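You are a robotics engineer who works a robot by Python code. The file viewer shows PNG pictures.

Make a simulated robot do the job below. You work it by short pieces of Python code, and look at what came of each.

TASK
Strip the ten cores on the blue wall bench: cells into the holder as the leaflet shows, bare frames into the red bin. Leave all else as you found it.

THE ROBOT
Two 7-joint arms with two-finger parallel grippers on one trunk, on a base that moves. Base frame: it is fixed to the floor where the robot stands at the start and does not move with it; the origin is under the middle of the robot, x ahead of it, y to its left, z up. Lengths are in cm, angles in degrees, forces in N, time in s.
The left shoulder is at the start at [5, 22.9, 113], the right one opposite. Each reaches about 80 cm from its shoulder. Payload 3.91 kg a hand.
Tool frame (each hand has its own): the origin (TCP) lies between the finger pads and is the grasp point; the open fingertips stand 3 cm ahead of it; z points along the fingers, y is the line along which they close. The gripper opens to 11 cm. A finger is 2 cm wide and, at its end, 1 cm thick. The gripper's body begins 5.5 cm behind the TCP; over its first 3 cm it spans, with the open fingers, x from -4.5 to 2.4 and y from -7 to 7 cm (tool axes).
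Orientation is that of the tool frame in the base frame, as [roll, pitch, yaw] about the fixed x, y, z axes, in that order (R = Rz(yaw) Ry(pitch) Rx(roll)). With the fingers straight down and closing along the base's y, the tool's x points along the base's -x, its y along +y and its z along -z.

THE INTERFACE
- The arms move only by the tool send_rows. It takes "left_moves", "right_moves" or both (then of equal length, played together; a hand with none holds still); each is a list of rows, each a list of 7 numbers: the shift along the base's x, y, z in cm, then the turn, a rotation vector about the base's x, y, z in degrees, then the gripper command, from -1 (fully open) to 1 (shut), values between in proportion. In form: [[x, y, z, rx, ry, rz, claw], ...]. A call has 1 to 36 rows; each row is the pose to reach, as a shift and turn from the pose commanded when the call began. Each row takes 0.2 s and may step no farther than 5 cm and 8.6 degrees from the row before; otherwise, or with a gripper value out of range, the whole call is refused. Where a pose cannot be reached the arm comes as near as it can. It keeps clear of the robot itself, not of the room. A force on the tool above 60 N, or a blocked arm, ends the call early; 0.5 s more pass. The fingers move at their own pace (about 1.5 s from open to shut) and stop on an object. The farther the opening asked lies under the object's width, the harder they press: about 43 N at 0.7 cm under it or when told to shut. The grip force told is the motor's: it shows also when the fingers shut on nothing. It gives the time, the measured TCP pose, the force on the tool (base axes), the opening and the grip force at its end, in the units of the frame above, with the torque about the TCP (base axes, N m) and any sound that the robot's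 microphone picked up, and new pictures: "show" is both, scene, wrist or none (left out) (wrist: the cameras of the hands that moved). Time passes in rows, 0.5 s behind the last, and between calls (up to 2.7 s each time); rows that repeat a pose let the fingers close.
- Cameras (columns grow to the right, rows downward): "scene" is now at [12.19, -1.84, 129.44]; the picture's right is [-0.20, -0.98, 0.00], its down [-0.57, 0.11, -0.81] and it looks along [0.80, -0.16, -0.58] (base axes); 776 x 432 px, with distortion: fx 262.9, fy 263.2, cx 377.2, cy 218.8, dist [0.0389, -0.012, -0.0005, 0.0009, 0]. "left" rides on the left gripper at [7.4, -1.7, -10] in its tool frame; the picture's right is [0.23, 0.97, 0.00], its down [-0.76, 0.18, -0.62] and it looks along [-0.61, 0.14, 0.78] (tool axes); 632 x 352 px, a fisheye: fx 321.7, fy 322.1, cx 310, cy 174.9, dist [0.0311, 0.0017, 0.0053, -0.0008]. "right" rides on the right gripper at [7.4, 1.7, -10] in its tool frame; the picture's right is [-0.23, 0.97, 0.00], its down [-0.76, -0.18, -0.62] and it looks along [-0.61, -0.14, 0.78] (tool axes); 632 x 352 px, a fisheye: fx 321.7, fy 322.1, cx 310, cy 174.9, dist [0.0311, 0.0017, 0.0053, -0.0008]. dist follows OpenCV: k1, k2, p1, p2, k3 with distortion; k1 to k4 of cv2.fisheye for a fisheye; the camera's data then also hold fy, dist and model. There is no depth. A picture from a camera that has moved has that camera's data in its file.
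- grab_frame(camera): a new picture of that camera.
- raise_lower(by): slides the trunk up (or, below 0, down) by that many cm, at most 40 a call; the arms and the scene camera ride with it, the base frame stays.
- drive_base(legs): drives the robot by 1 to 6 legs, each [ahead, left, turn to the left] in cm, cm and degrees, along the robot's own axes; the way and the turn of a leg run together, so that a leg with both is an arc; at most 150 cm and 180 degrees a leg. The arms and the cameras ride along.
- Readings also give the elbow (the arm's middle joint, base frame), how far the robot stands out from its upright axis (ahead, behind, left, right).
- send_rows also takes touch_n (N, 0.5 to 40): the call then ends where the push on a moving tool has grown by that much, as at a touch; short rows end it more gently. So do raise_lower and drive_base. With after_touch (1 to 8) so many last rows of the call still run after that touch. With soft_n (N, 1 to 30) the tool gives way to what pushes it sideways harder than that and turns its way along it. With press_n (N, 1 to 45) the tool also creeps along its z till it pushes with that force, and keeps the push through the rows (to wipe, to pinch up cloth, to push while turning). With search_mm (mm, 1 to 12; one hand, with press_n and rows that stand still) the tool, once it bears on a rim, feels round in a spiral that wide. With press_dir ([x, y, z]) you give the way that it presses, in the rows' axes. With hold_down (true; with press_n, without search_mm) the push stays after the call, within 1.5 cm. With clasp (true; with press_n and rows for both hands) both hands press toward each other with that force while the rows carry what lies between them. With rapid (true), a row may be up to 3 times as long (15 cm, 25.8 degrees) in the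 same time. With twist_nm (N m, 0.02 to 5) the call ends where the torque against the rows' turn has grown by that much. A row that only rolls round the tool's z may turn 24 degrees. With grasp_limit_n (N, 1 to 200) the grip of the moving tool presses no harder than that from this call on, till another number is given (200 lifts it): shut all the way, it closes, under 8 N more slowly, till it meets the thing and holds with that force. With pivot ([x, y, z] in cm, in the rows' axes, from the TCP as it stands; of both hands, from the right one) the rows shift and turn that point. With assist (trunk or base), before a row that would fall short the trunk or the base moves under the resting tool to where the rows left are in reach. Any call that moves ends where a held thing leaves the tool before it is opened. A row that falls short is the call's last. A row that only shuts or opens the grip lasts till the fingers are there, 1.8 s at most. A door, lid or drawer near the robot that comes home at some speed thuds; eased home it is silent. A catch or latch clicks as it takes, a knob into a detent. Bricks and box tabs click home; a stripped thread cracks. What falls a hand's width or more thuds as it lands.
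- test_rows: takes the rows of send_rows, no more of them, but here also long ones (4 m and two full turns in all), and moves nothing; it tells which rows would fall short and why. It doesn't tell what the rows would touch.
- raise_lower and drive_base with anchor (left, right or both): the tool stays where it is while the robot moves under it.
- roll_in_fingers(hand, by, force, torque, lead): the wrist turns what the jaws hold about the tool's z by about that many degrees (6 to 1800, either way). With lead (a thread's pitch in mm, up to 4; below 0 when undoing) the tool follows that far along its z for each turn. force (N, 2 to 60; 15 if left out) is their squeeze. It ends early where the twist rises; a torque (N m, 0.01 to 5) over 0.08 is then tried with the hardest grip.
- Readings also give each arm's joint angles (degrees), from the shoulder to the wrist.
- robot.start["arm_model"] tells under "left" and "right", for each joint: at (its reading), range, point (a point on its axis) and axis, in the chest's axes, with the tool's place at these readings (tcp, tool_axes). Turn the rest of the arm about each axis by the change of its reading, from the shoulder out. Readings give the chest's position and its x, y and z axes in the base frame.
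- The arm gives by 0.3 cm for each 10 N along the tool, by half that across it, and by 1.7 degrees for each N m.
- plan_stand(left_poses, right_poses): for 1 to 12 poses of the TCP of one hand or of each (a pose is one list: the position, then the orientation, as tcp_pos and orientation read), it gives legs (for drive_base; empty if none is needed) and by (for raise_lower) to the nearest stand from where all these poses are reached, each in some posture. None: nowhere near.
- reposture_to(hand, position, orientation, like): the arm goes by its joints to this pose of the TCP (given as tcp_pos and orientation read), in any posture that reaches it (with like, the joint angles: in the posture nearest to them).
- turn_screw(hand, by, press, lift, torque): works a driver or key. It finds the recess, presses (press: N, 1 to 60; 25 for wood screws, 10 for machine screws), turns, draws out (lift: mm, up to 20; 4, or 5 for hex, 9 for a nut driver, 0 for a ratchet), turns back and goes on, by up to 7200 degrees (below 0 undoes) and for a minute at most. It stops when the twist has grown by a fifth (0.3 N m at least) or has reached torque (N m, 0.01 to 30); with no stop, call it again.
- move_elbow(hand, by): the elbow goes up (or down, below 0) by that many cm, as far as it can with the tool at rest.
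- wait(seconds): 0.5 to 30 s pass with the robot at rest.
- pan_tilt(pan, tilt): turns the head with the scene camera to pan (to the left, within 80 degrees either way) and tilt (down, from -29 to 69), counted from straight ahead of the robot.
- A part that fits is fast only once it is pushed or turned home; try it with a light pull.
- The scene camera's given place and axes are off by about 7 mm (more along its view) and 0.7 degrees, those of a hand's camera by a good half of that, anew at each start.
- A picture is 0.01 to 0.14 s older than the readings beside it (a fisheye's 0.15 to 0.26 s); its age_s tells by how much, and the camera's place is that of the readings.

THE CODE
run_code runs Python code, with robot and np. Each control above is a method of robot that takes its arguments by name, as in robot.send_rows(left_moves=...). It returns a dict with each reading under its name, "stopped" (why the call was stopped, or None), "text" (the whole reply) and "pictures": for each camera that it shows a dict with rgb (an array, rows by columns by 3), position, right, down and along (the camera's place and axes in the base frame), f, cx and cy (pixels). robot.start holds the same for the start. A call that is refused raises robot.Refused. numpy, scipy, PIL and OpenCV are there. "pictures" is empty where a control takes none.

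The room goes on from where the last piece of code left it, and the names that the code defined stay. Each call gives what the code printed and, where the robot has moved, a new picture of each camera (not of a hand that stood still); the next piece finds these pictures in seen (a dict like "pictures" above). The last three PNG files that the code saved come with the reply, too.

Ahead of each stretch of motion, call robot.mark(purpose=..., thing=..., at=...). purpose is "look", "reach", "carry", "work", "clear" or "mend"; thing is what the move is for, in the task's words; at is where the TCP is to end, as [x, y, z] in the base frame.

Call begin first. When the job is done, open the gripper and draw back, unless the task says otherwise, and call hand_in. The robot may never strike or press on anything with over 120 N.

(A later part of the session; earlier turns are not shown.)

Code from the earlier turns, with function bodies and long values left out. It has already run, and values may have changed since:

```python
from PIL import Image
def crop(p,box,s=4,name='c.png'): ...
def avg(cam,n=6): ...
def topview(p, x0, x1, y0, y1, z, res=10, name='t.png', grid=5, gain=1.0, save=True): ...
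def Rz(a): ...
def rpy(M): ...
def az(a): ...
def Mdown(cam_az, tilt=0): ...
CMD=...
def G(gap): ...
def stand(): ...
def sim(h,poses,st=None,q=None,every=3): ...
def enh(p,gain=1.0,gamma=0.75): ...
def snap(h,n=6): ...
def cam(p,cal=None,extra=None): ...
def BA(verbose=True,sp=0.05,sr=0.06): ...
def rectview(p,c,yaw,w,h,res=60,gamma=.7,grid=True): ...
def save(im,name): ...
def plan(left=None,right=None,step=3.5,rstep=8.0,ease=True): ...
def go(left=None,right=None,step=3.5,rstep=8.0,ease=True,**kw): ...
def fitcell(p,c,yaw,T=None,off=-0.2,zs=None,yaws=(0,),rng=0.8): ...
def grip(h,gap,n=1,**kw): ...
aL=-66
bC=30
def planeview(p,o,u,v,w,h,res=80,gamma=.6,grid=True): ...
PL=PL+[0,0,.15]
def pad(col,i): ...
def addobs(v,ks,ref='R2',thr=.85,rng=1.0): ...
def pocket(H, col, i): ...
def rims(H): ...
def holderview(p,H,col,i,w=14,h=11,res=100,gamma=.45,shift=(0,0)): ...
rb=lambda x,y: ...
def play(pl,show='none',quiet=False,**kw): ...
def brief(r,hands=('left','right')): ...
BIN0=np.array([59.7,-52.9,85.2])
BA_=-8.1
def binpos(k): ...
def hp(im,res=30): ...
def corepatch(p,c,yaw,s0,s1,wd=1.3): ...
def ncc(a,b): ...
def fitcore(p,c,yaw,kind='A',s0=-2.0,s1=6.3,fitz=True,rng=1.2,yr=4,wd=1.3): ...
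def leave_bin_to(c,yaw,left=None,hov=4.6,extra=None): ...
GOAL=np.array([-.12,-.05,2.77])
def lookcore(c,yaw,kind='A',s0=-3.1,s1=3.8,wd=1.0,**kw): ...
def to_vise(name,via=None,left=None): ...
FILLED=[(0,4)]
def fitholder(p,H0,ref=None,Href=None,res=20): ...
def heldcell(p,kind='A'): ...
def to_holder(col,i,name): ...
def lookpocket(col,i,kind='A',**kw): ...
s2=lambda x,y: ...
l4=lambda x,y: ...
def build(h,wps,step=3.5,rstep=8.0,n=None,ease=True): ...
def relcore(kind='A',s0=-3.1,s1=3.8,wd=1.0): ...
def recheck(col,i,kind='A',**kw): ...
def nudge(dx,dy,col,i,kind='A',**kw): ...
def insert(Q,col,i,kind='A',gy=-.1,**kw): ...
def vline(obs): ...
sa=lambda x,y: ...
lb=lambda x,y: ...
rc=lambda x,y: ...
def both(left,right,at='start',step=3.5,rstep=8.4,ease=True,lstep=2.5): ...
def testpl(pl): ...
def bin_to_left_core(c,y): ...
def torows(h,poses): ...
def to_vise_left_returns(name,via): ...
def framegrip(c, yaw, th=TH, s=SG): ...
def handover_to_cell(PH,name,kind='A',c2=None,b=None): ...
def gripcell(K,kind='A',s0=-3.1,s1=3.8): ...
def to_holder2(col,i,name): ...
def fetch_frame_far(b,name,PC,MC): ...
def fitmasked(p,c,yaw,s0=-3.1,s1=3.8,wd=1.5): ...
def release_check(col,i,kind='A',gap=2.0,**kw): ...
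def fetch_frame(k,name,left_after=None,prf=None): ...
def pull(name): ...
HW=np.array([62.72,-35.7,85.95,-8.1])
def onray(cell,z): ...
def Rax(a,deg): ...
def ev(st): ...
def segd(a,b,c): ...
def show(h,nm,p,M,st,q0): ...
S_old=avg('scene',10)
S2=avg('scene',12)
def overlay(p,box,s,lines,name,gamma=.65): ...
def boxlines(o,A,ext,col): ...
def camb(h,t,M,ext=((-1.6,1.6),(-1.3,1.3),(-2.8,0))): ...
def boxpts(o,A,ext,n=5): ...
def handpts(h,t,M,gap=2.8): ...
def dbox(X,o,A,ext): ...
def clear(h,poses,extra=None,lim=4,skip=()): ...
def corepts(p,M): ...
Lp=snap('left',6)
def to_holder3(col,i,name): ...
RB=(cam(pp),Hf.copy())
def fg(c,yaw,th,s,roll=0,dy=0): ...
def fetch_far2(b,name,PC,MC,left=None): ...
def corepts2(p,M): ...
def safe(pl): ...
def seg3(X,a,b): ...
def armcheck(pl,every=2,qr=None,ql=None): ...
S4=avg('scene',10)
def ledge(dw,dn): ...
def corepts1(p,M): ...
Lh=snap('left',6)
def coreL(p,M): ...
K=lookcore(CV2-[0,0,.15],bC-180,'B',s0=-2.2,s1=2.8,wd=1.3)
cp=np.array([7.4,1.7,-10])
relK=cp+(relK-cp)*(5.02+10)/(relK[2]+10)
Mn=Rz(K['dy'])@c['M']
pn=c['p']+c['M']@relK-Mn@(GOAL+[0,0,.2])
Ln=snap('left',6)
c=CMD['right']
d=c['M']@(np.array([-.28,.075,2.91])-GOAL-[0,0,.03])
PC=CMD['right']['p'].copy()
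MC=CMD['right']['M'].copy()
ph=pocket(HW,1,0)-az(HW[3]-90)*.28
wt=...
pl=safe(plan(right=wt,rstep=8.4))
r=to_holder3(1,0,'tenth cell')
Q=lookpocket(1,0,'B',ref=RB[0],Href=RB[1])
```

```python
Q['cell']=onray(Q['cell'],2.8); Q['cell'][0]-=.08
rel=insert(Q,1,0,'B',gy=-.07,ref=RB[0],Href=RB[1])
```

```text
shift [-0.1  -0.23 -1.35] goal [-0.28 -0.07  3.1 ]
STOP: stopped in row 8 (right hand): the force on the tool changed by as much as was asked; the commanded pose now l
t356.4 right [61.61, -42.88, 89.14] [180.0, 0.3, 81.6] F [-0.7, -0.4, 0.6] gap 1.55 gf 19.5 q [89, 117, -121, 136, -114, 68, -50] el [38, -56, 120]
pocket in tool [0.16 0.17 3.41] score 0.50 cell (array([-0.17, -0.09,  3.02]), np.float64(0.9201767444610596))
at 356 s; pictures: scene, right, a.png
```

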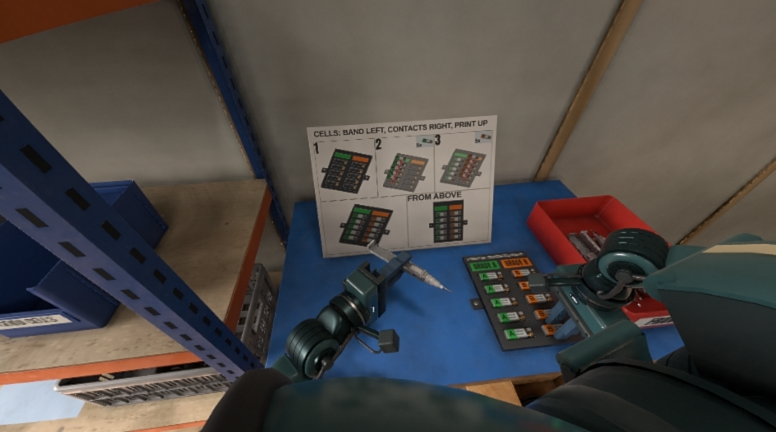

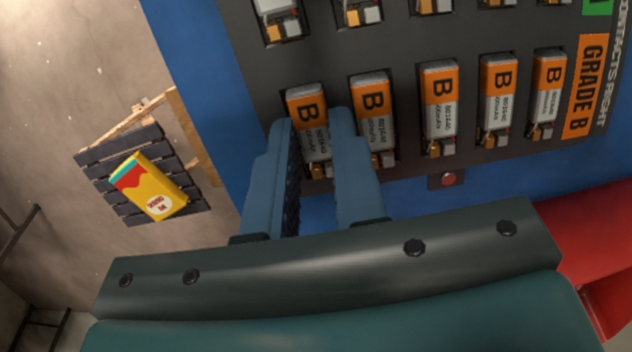

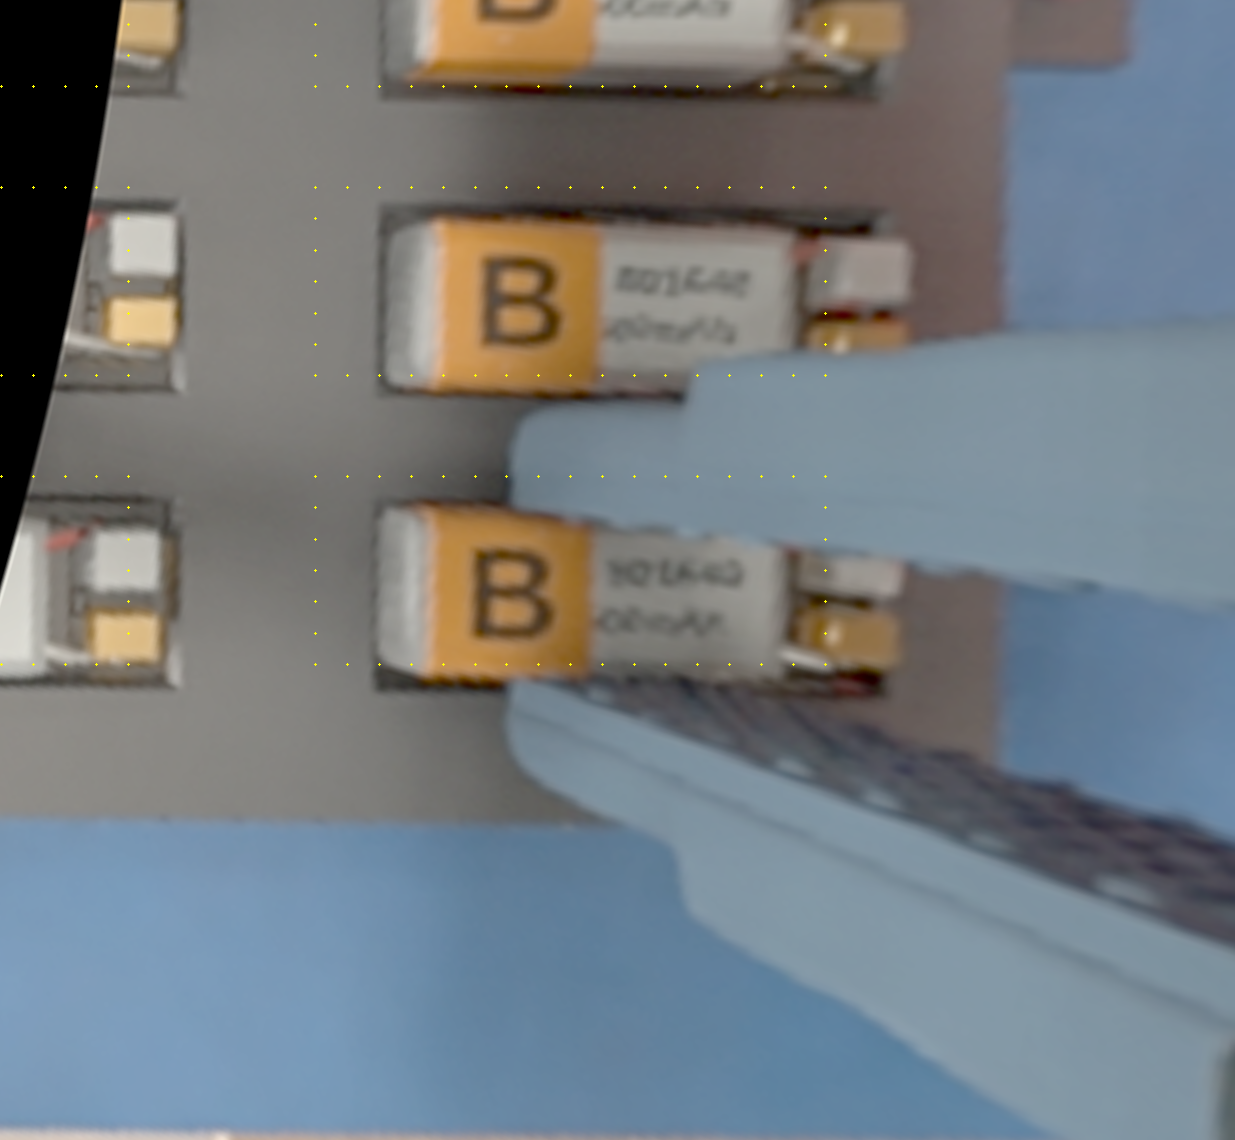

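```python
HW0=np.array(HW).copy(); HW=np.array(Q['H']).copy()
rel=recheck(1,0,'B',ref=RB[0],Href=RB[1])
```

```text
pocket in tool [-0.45 -0.11  3.16] score 0.95 cell (array([-0.17, -0.09,  3.02]), np.float64(0.920344352722168))
at 356 s; pictures: a.png
```

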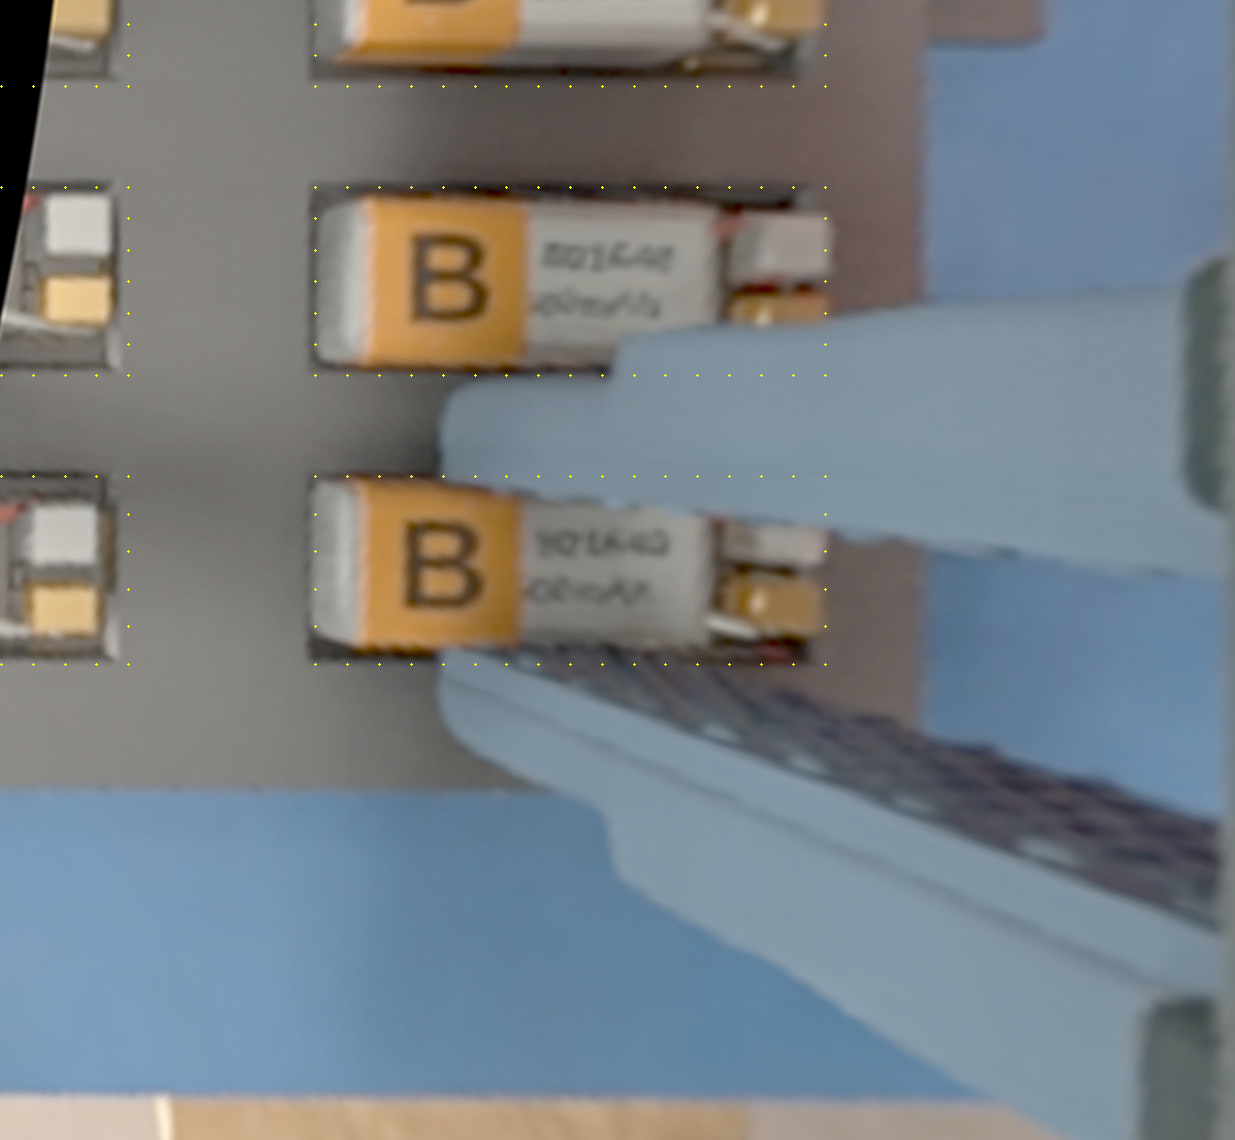

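```python
pp,Hf=release_check(1,0,'B',gap=1.95,ref=RB[0],Href=RB[1])
save(topview(cam(enh(S4)),56,90,-80,-50,88.3,res=30,grid=2,save=False),'b.png')
crop(enh(Lh),(390,0,632,150),6,'c.png')
```

```text
gap 1.95 357.1
at 357 s; pictures: scene, right, a.png, b.png, c.png
```

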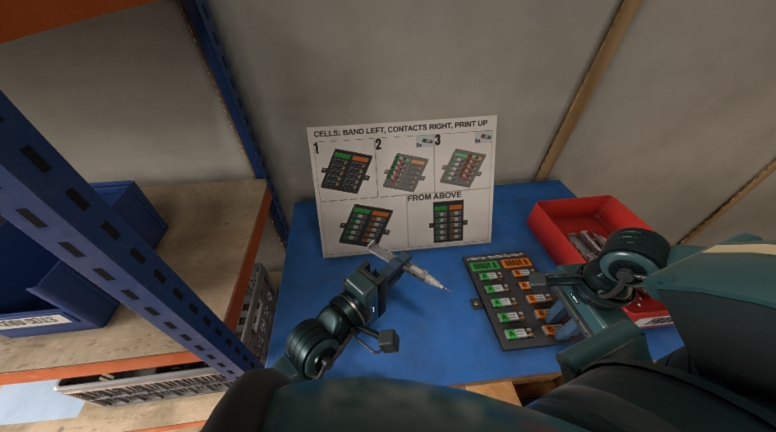

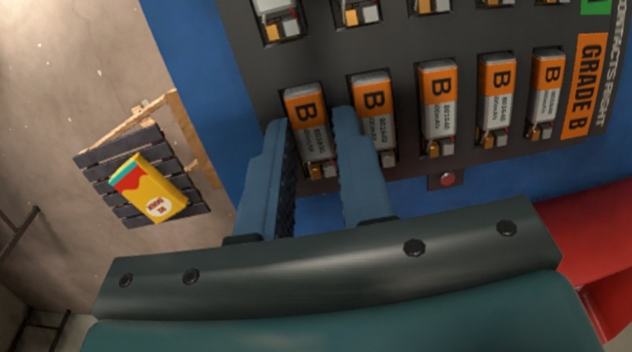

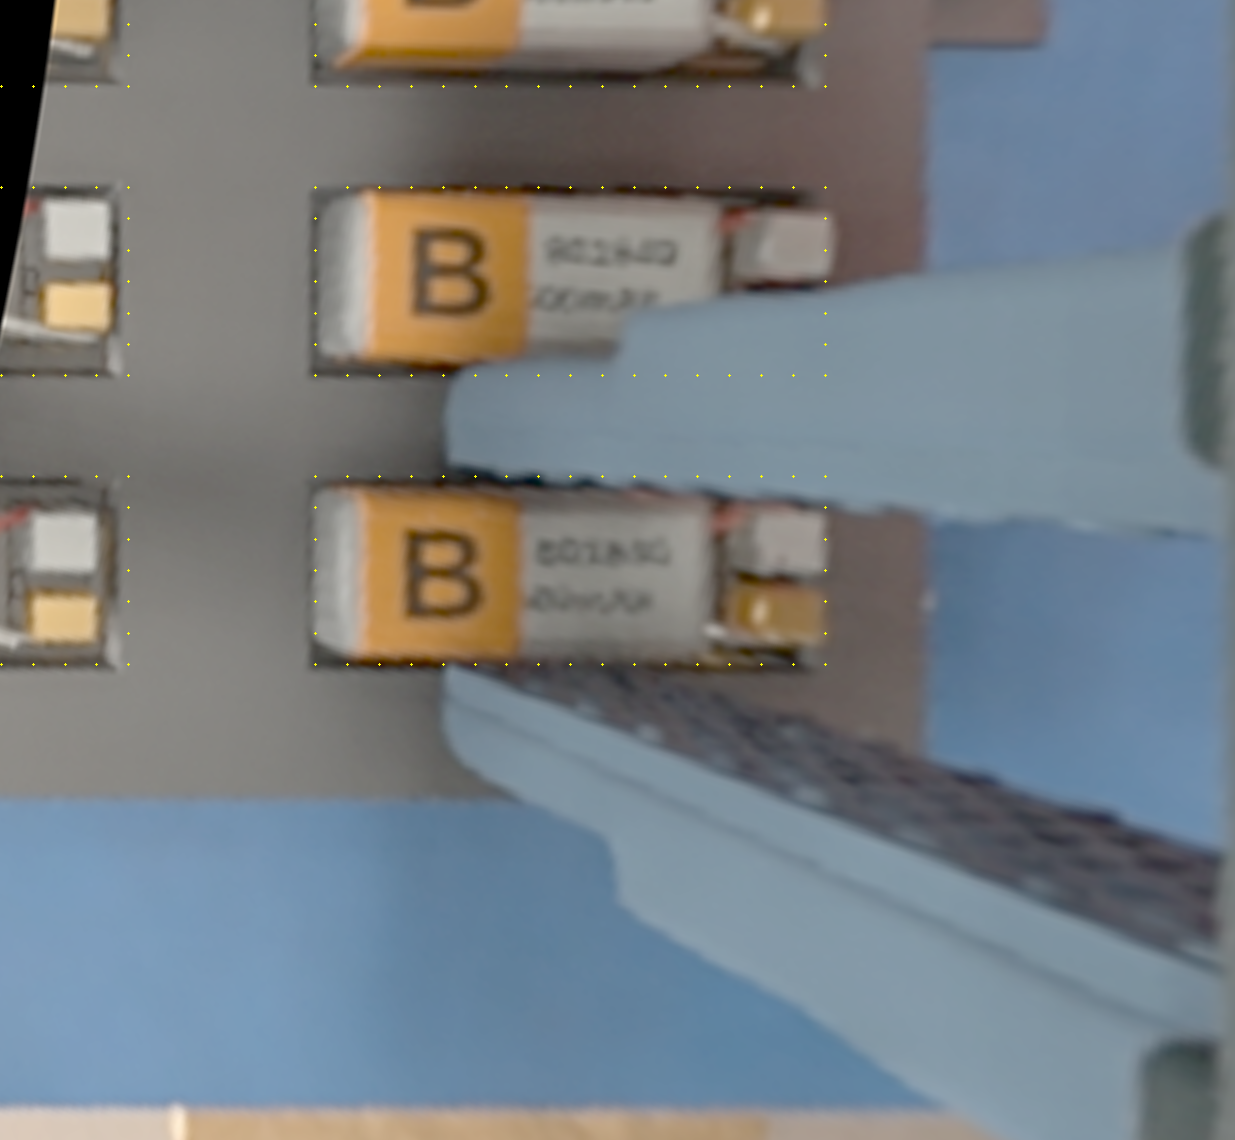

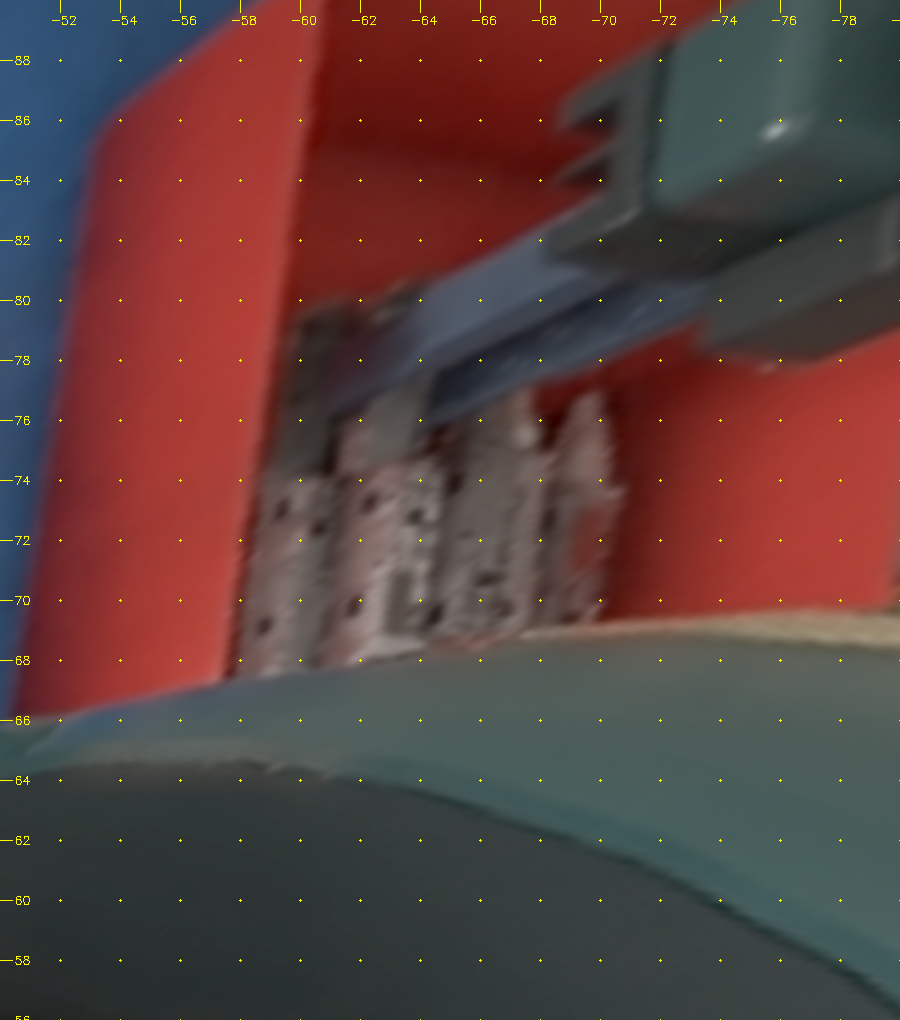

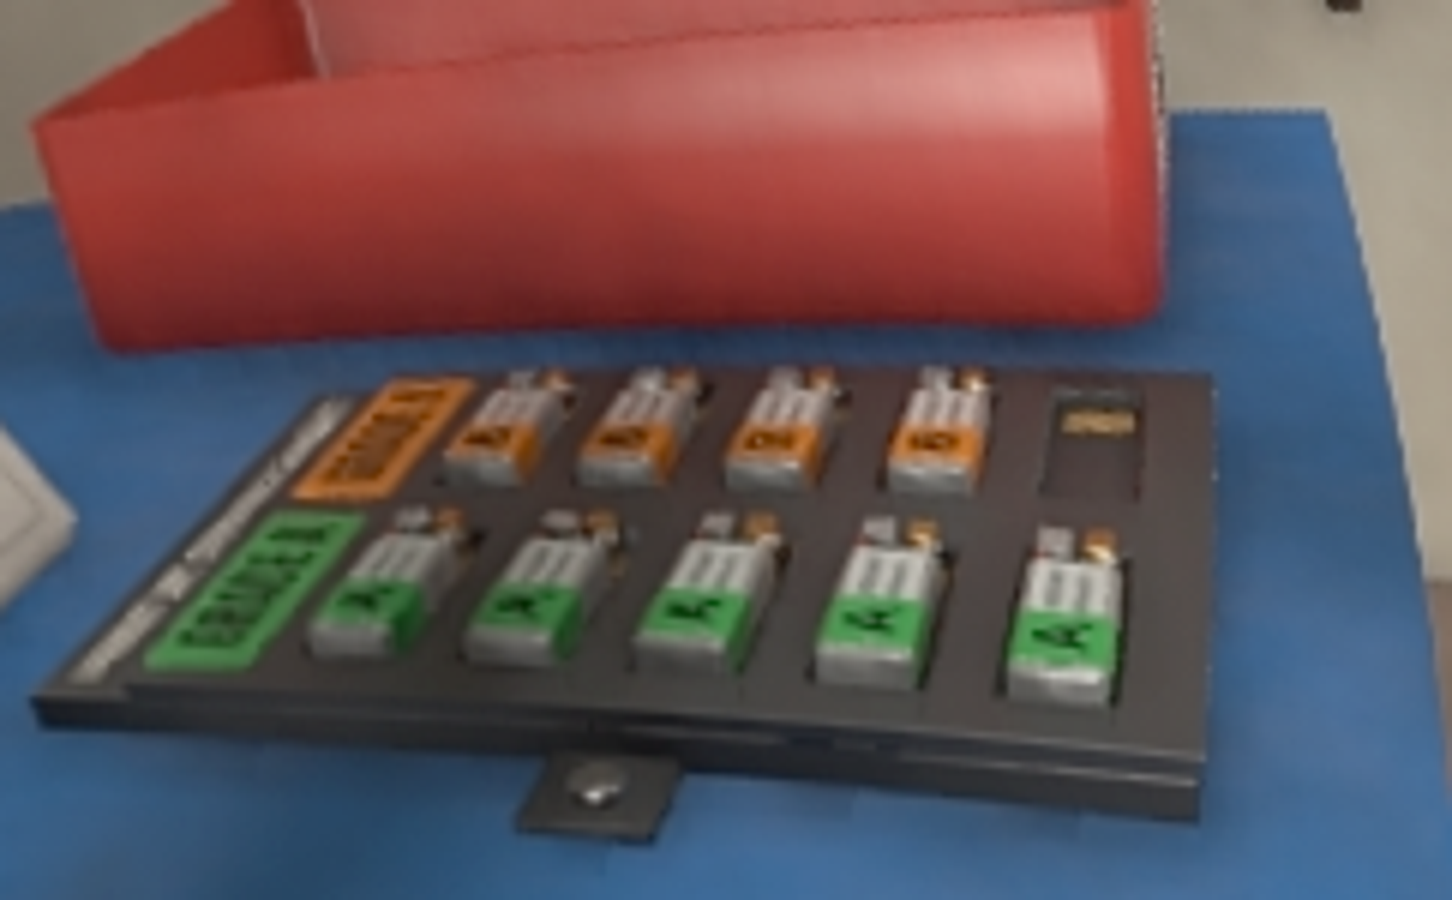

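```python
FILLED.append((1,0))
LEND=PL-az(aL)*7+[0,0,5]
safe(plan(left=[(LEND,None,G(8))]))
b=BIN0+az(BA_)*20+az(BA_-90)*15.7+[0,0,4.8]; print(b)
p=CMD['right']['p'].copy(); P_=PC-[0,0,.65]; a=rpy(MC)[2]
w=[(p+[0,0,1.6],None,None),(p+[6.5,5,9],Mdown(70),G(3.3)),(P_+az(-62)*5+[0,0,4.5],Mdown(a+4),None),(P_+[0,0,2.8],MC,None),(P_,None,None)]
pl=safe(plan(right=w,ease=False))
robot.mark(purpose='reach',thing='bare frame of the tenth core',at=P_.tolist())
r=play(pl,quiet=True); assert np.linalg.norm(np.array(r['right_tcp_pos'])-P_)<.6
r=grip('right',0,1,grasp_limit_n=22); assert 1.8<r['right_finger_gap']<2.1
p=CMD['right']['p'].copy()
w=[(p+az(aL)*4.5,None,None),(np.r_[b[:2],99]+[0,5,0],Mdown(BA_),None),(np.r_[b[:2],96],None,None),(np.r_[b[:2],92.4],None,None)]
g0=CMD['left']['g']; CMD['left']['g']=G(3.4); pr=build('right',w,3.5,8,None,False); c=CMD['left']
pl_=[(c['p'].copy(),c['M'].copy(),c['g'])]*3+build('left',[(LEND,None,G(8))],1.5,8,None,True); pl_+=[pl_[-1]]*(len(pr)-len(pl_)); CMD['left']['g']=g0
PP=safe({'left':pl_,'right':pr}); clear('right',pr,corepts2,lim=3); clear('left',pl_,lim=5); print(len(pr),len(pl_))
robot.mark(purpose='carry',thing='bare frame into the red bin',at=b.tolist())
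grip('left',3.4,1,quiet=True)
r=play(PP); assert np.linalg.norm(np.array(r['right_tcp_pos'])-pr[-1][0])<.6
p=CMD['right']['p'].copy()
r=go(right=[(p-[0,0,3.2],None,None)],step=.48,ease=False,touch_n=3)
```

```text
[ 77.29 -71.26  90.  ]
t361.5 right [80.27, -13.89, 98.94] [-179.9, 0.0, 37.8] F [0.5, 1.3, 0.1] gap 1.94 gf 20.0 q [96, 43, -103, 114, -90, 80, 40] el [72, -42, 123]
{'fing-binright': (0.9, 18), 'core-binright': (2.5, 18)} rows 19
{} rows 19
19 19
t366.6 left [71.87, -9.66, 101.56] [-90.3, 0.0, -148.0] F [-0.3, 0.4, 0.3] gap 8.04 gf 0.1 q [8, 18, -52, 124, -146, 25, -103] el [44, 28, 91]
t366.6 right [77.27, -71.33, 92.41] [-179.6, -0.1, -8.3] F [-0.3, 1.2, -0.2] gap 1.94 gf 19.7 q [89, 88, -111, 54, -76, 72, -21] el [53, -56, 120]
STOP: stopped in row 8 (right hand): the force on the tool changed by as much as was asked; the commanded pose now l
t368.6 right [77.35, -71.19, 90.1] [-179.6, -0.1, -8.3] F [1.4, -0.5, 0.4] gap 1.94 gf 20.3 q [84, 86, -113, 52, -72, 68, -22] el [54, -56, 120]
at 369 s; pictures: scene, right, left
```

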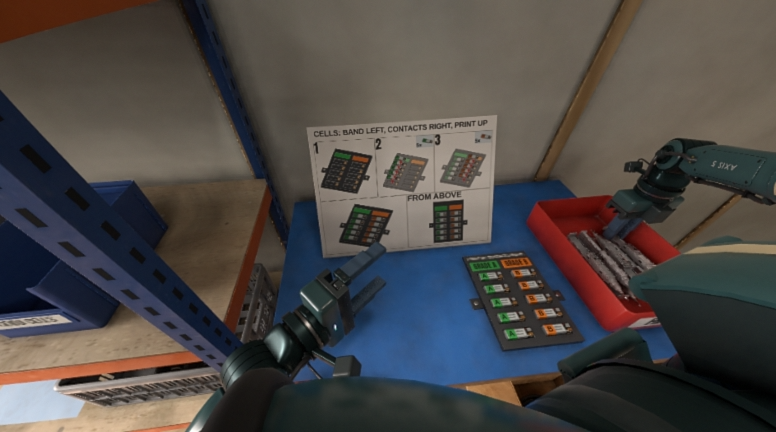

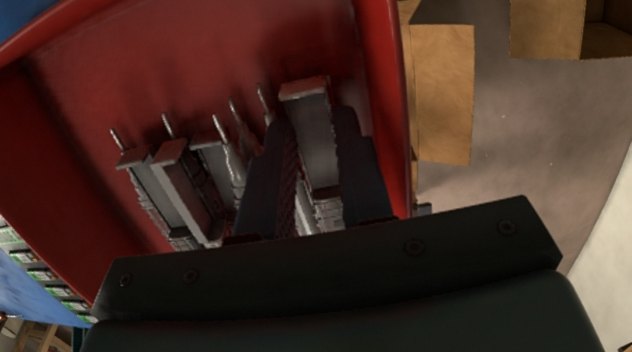

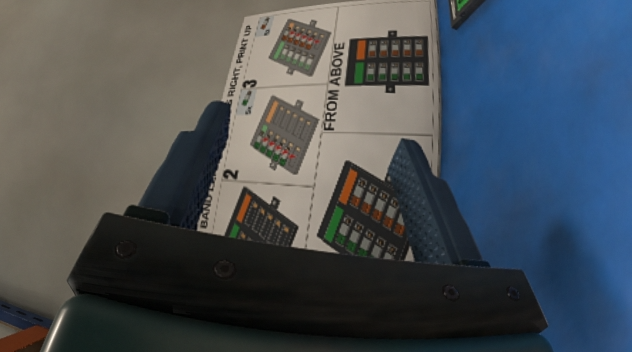

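```python
p=CMD['right']['p'].copy(); REND=np.array([77,-58,106.])
g0=CMD['right']['g']; CMD['right']['g']=G(2.5)
pl=safe(plan(right=[(np.r_[p[:2],97]+[0,.4,0],None,None),(REND,None,G(8))])); CMD['right']['g']=g0; clear('right',pl['right'],lim=3)
robot.mark(purpose='clear',thing='bare frame in the red bin',at=REND.tolist())
grip('right',2.5,1,quiet=True)
r=play(pl)
Sf=avg('scene',14); Sf['hand']='scene'; Rf=snap('right',10)
save(np.hstack([topview(cam(enh(x)),58,84,-50,-29,86.3,res=36,grid=0,save=False) for x in(Sf,Rf)]),'a.png')
save(topview(cam(enh(Rf)),56,86,-77,-52,87.8,res=36,grid=0,save=False),'b.png')
crop(enh(Sf),(240,100,700,400),4,'c.png')
```

```text
{'fing-binright': (0.6, 0)} rows 11
t372.2 right [76.79, -58.04, 105.97] [-179.9, -0.1, -8.2] F [1.5, -0.2, -1.1] gap 8.01 gf 0.1 q [97, 99, -88, 93, -91, 99, 10] el [47, -57, 120]
at 372 s; pictures: scene, right, a.png, b.png, c.png
```

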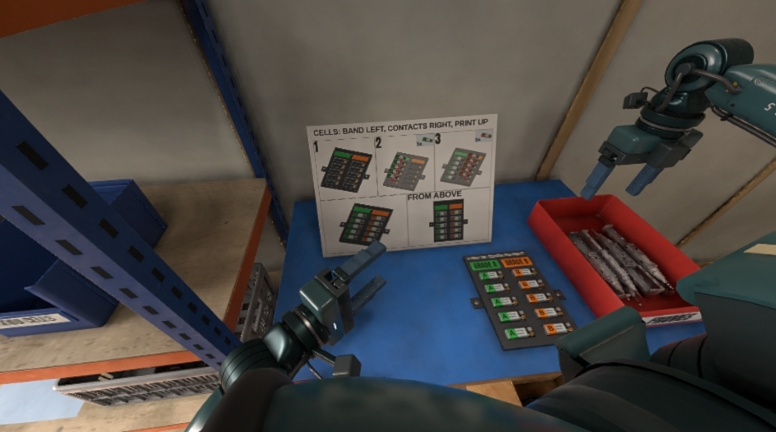

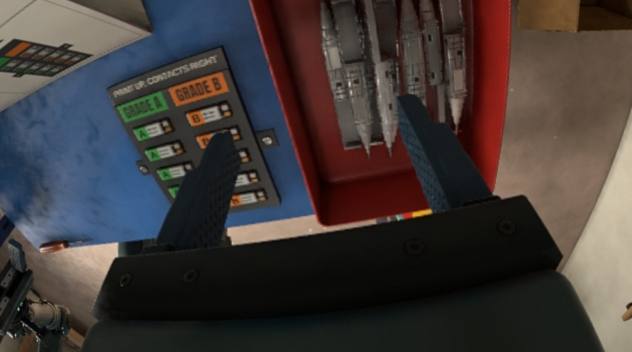

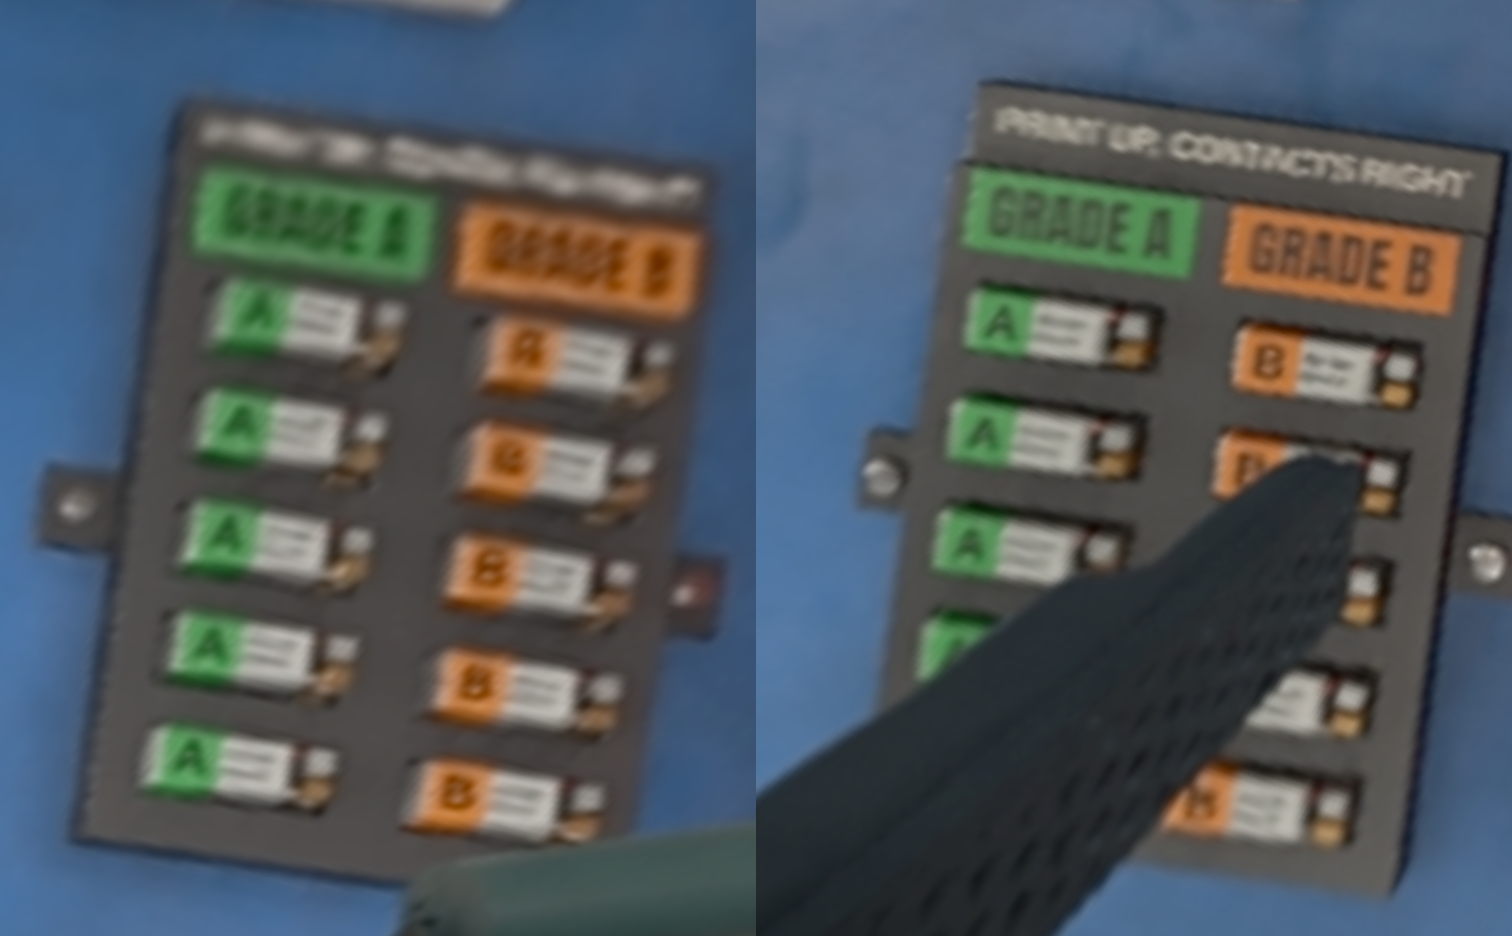

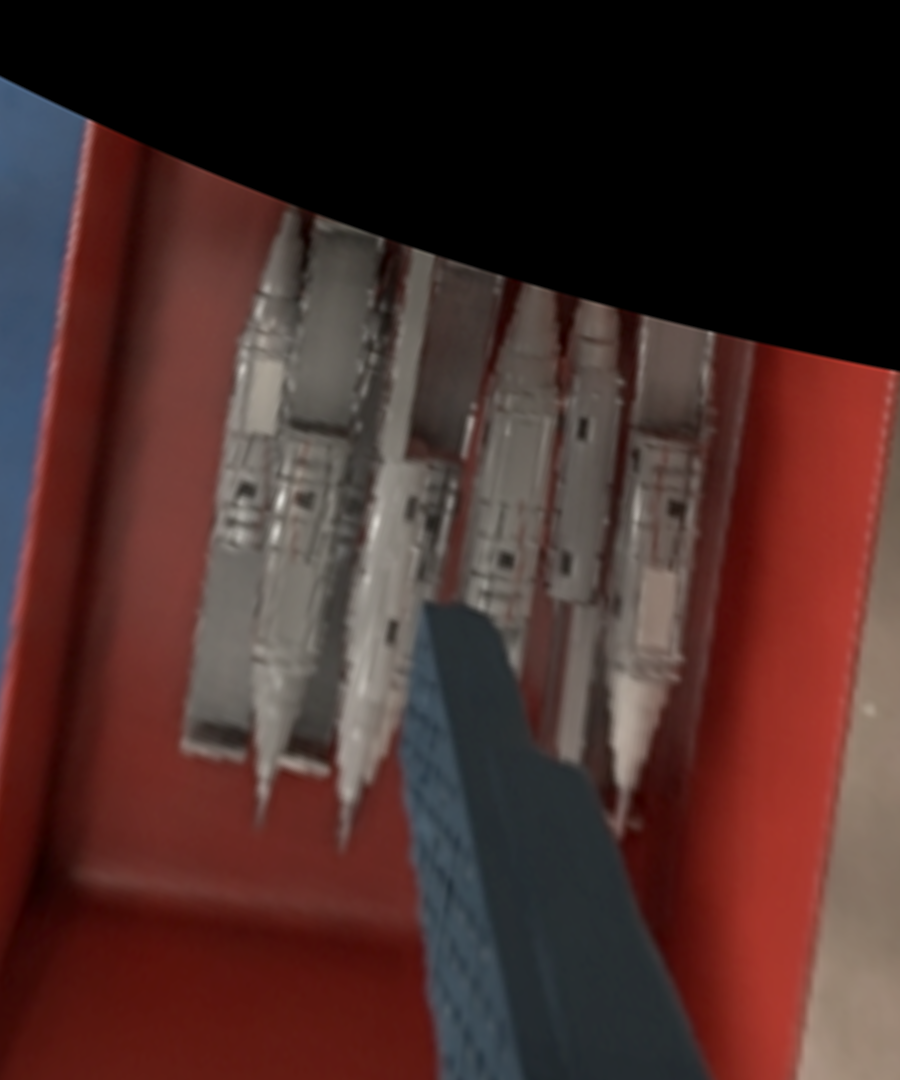

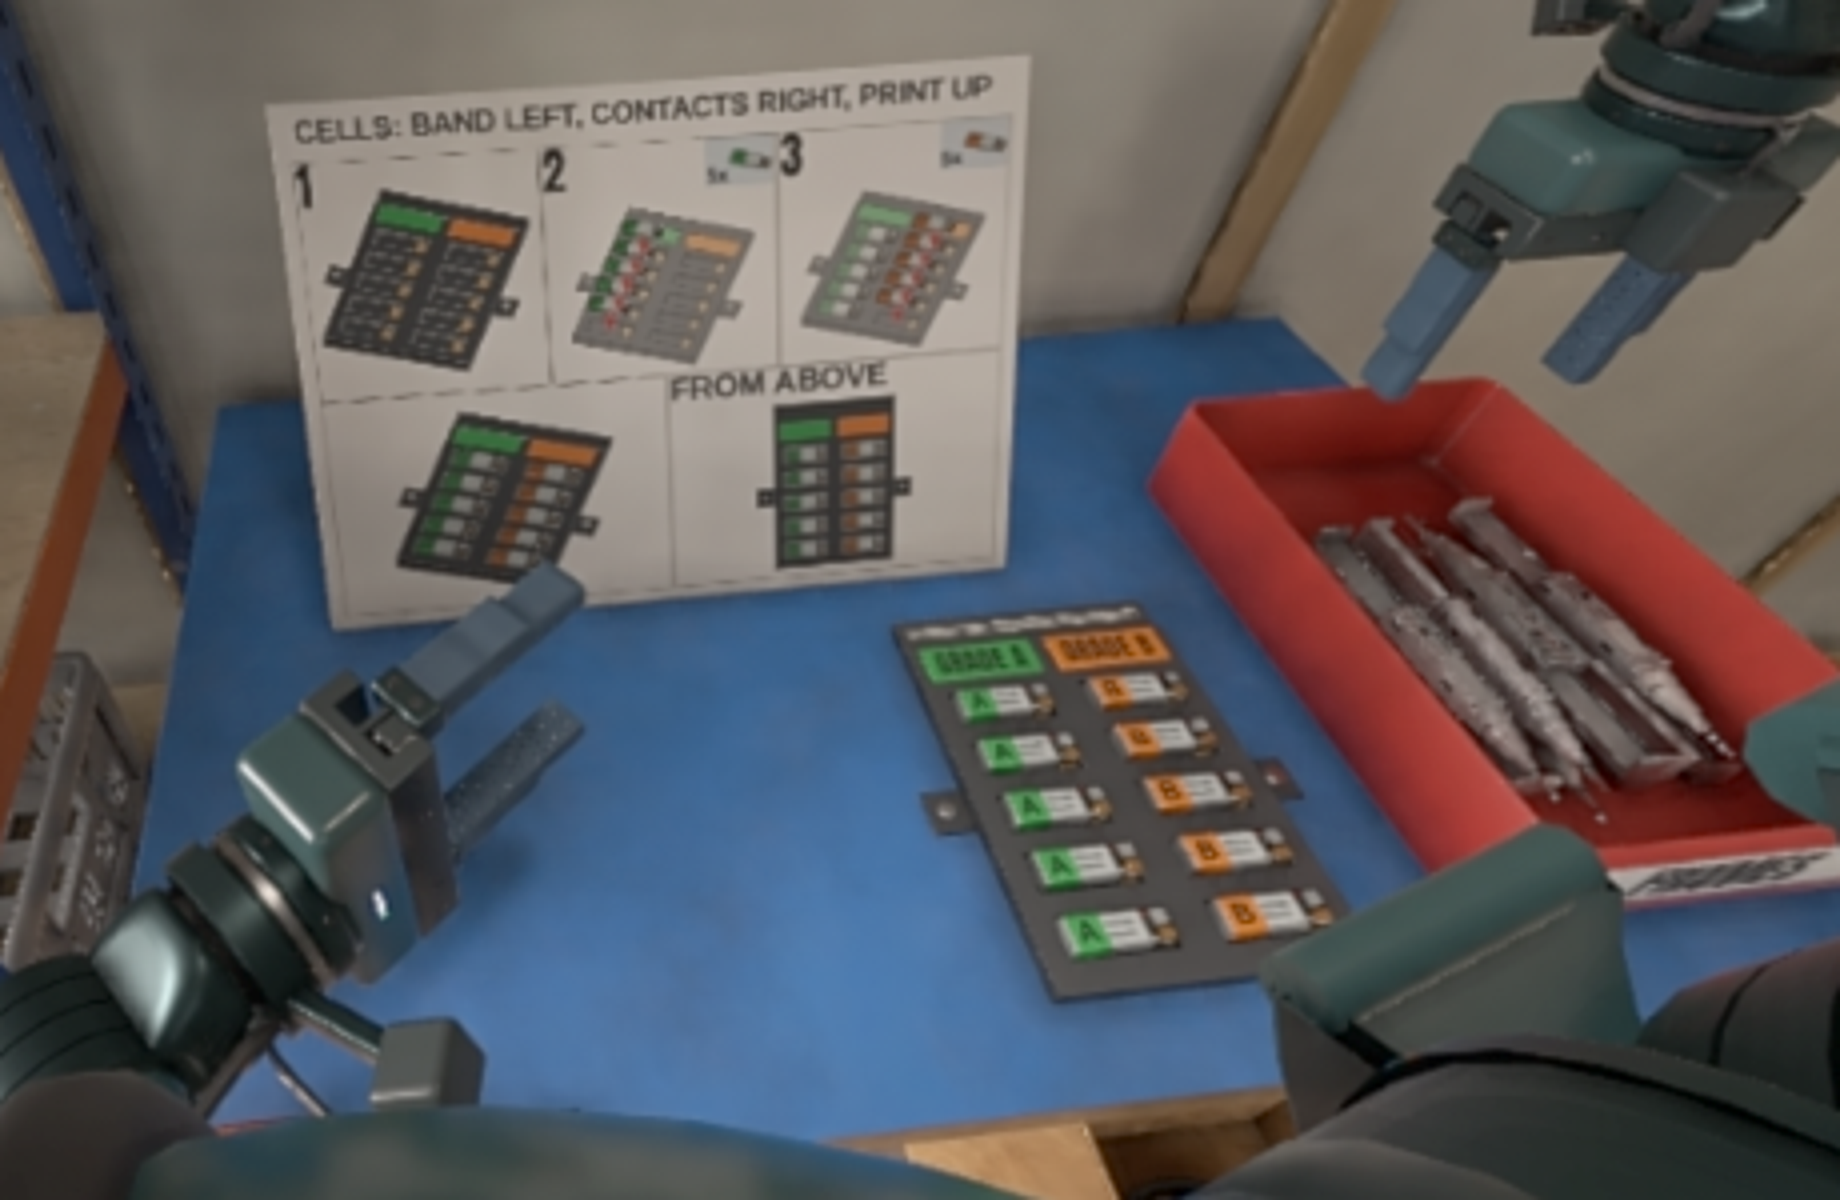

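```python
save(np.hstack([topview(cam(enh(x)),55,80,-16,12,86,res=24,grid=5,save=False) for x in(S_old,Rf)]),'a.png')
dd=np.abs(Sf['rgb'].astype(int)-S2['rgb'].astype(int)).max(2); save(np.clip(dd*4,0,255).astype(np.uint8),'b.png')
```

```text
at 372 s; pictures: a.png, b.png
```

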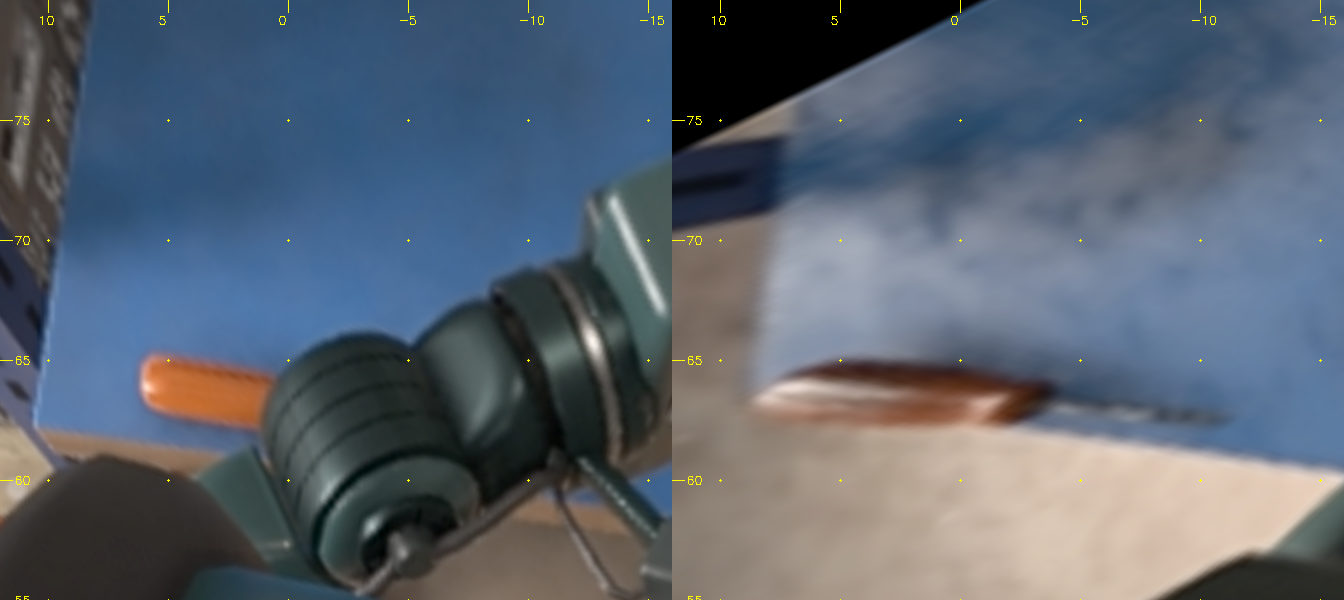

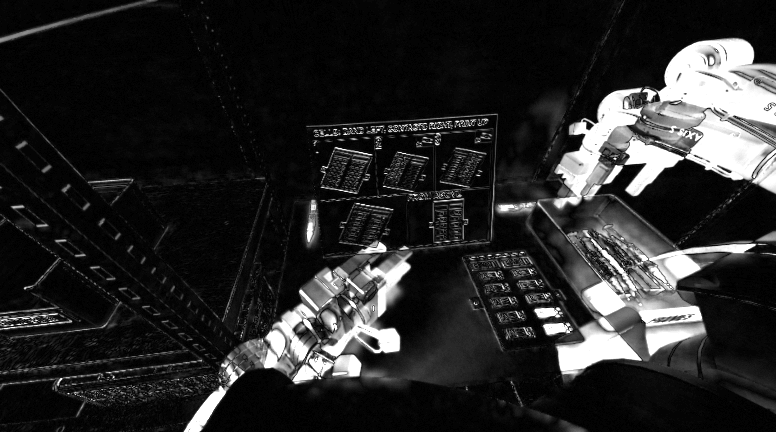

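Request:
hand_in()

```text
Handed in.
```

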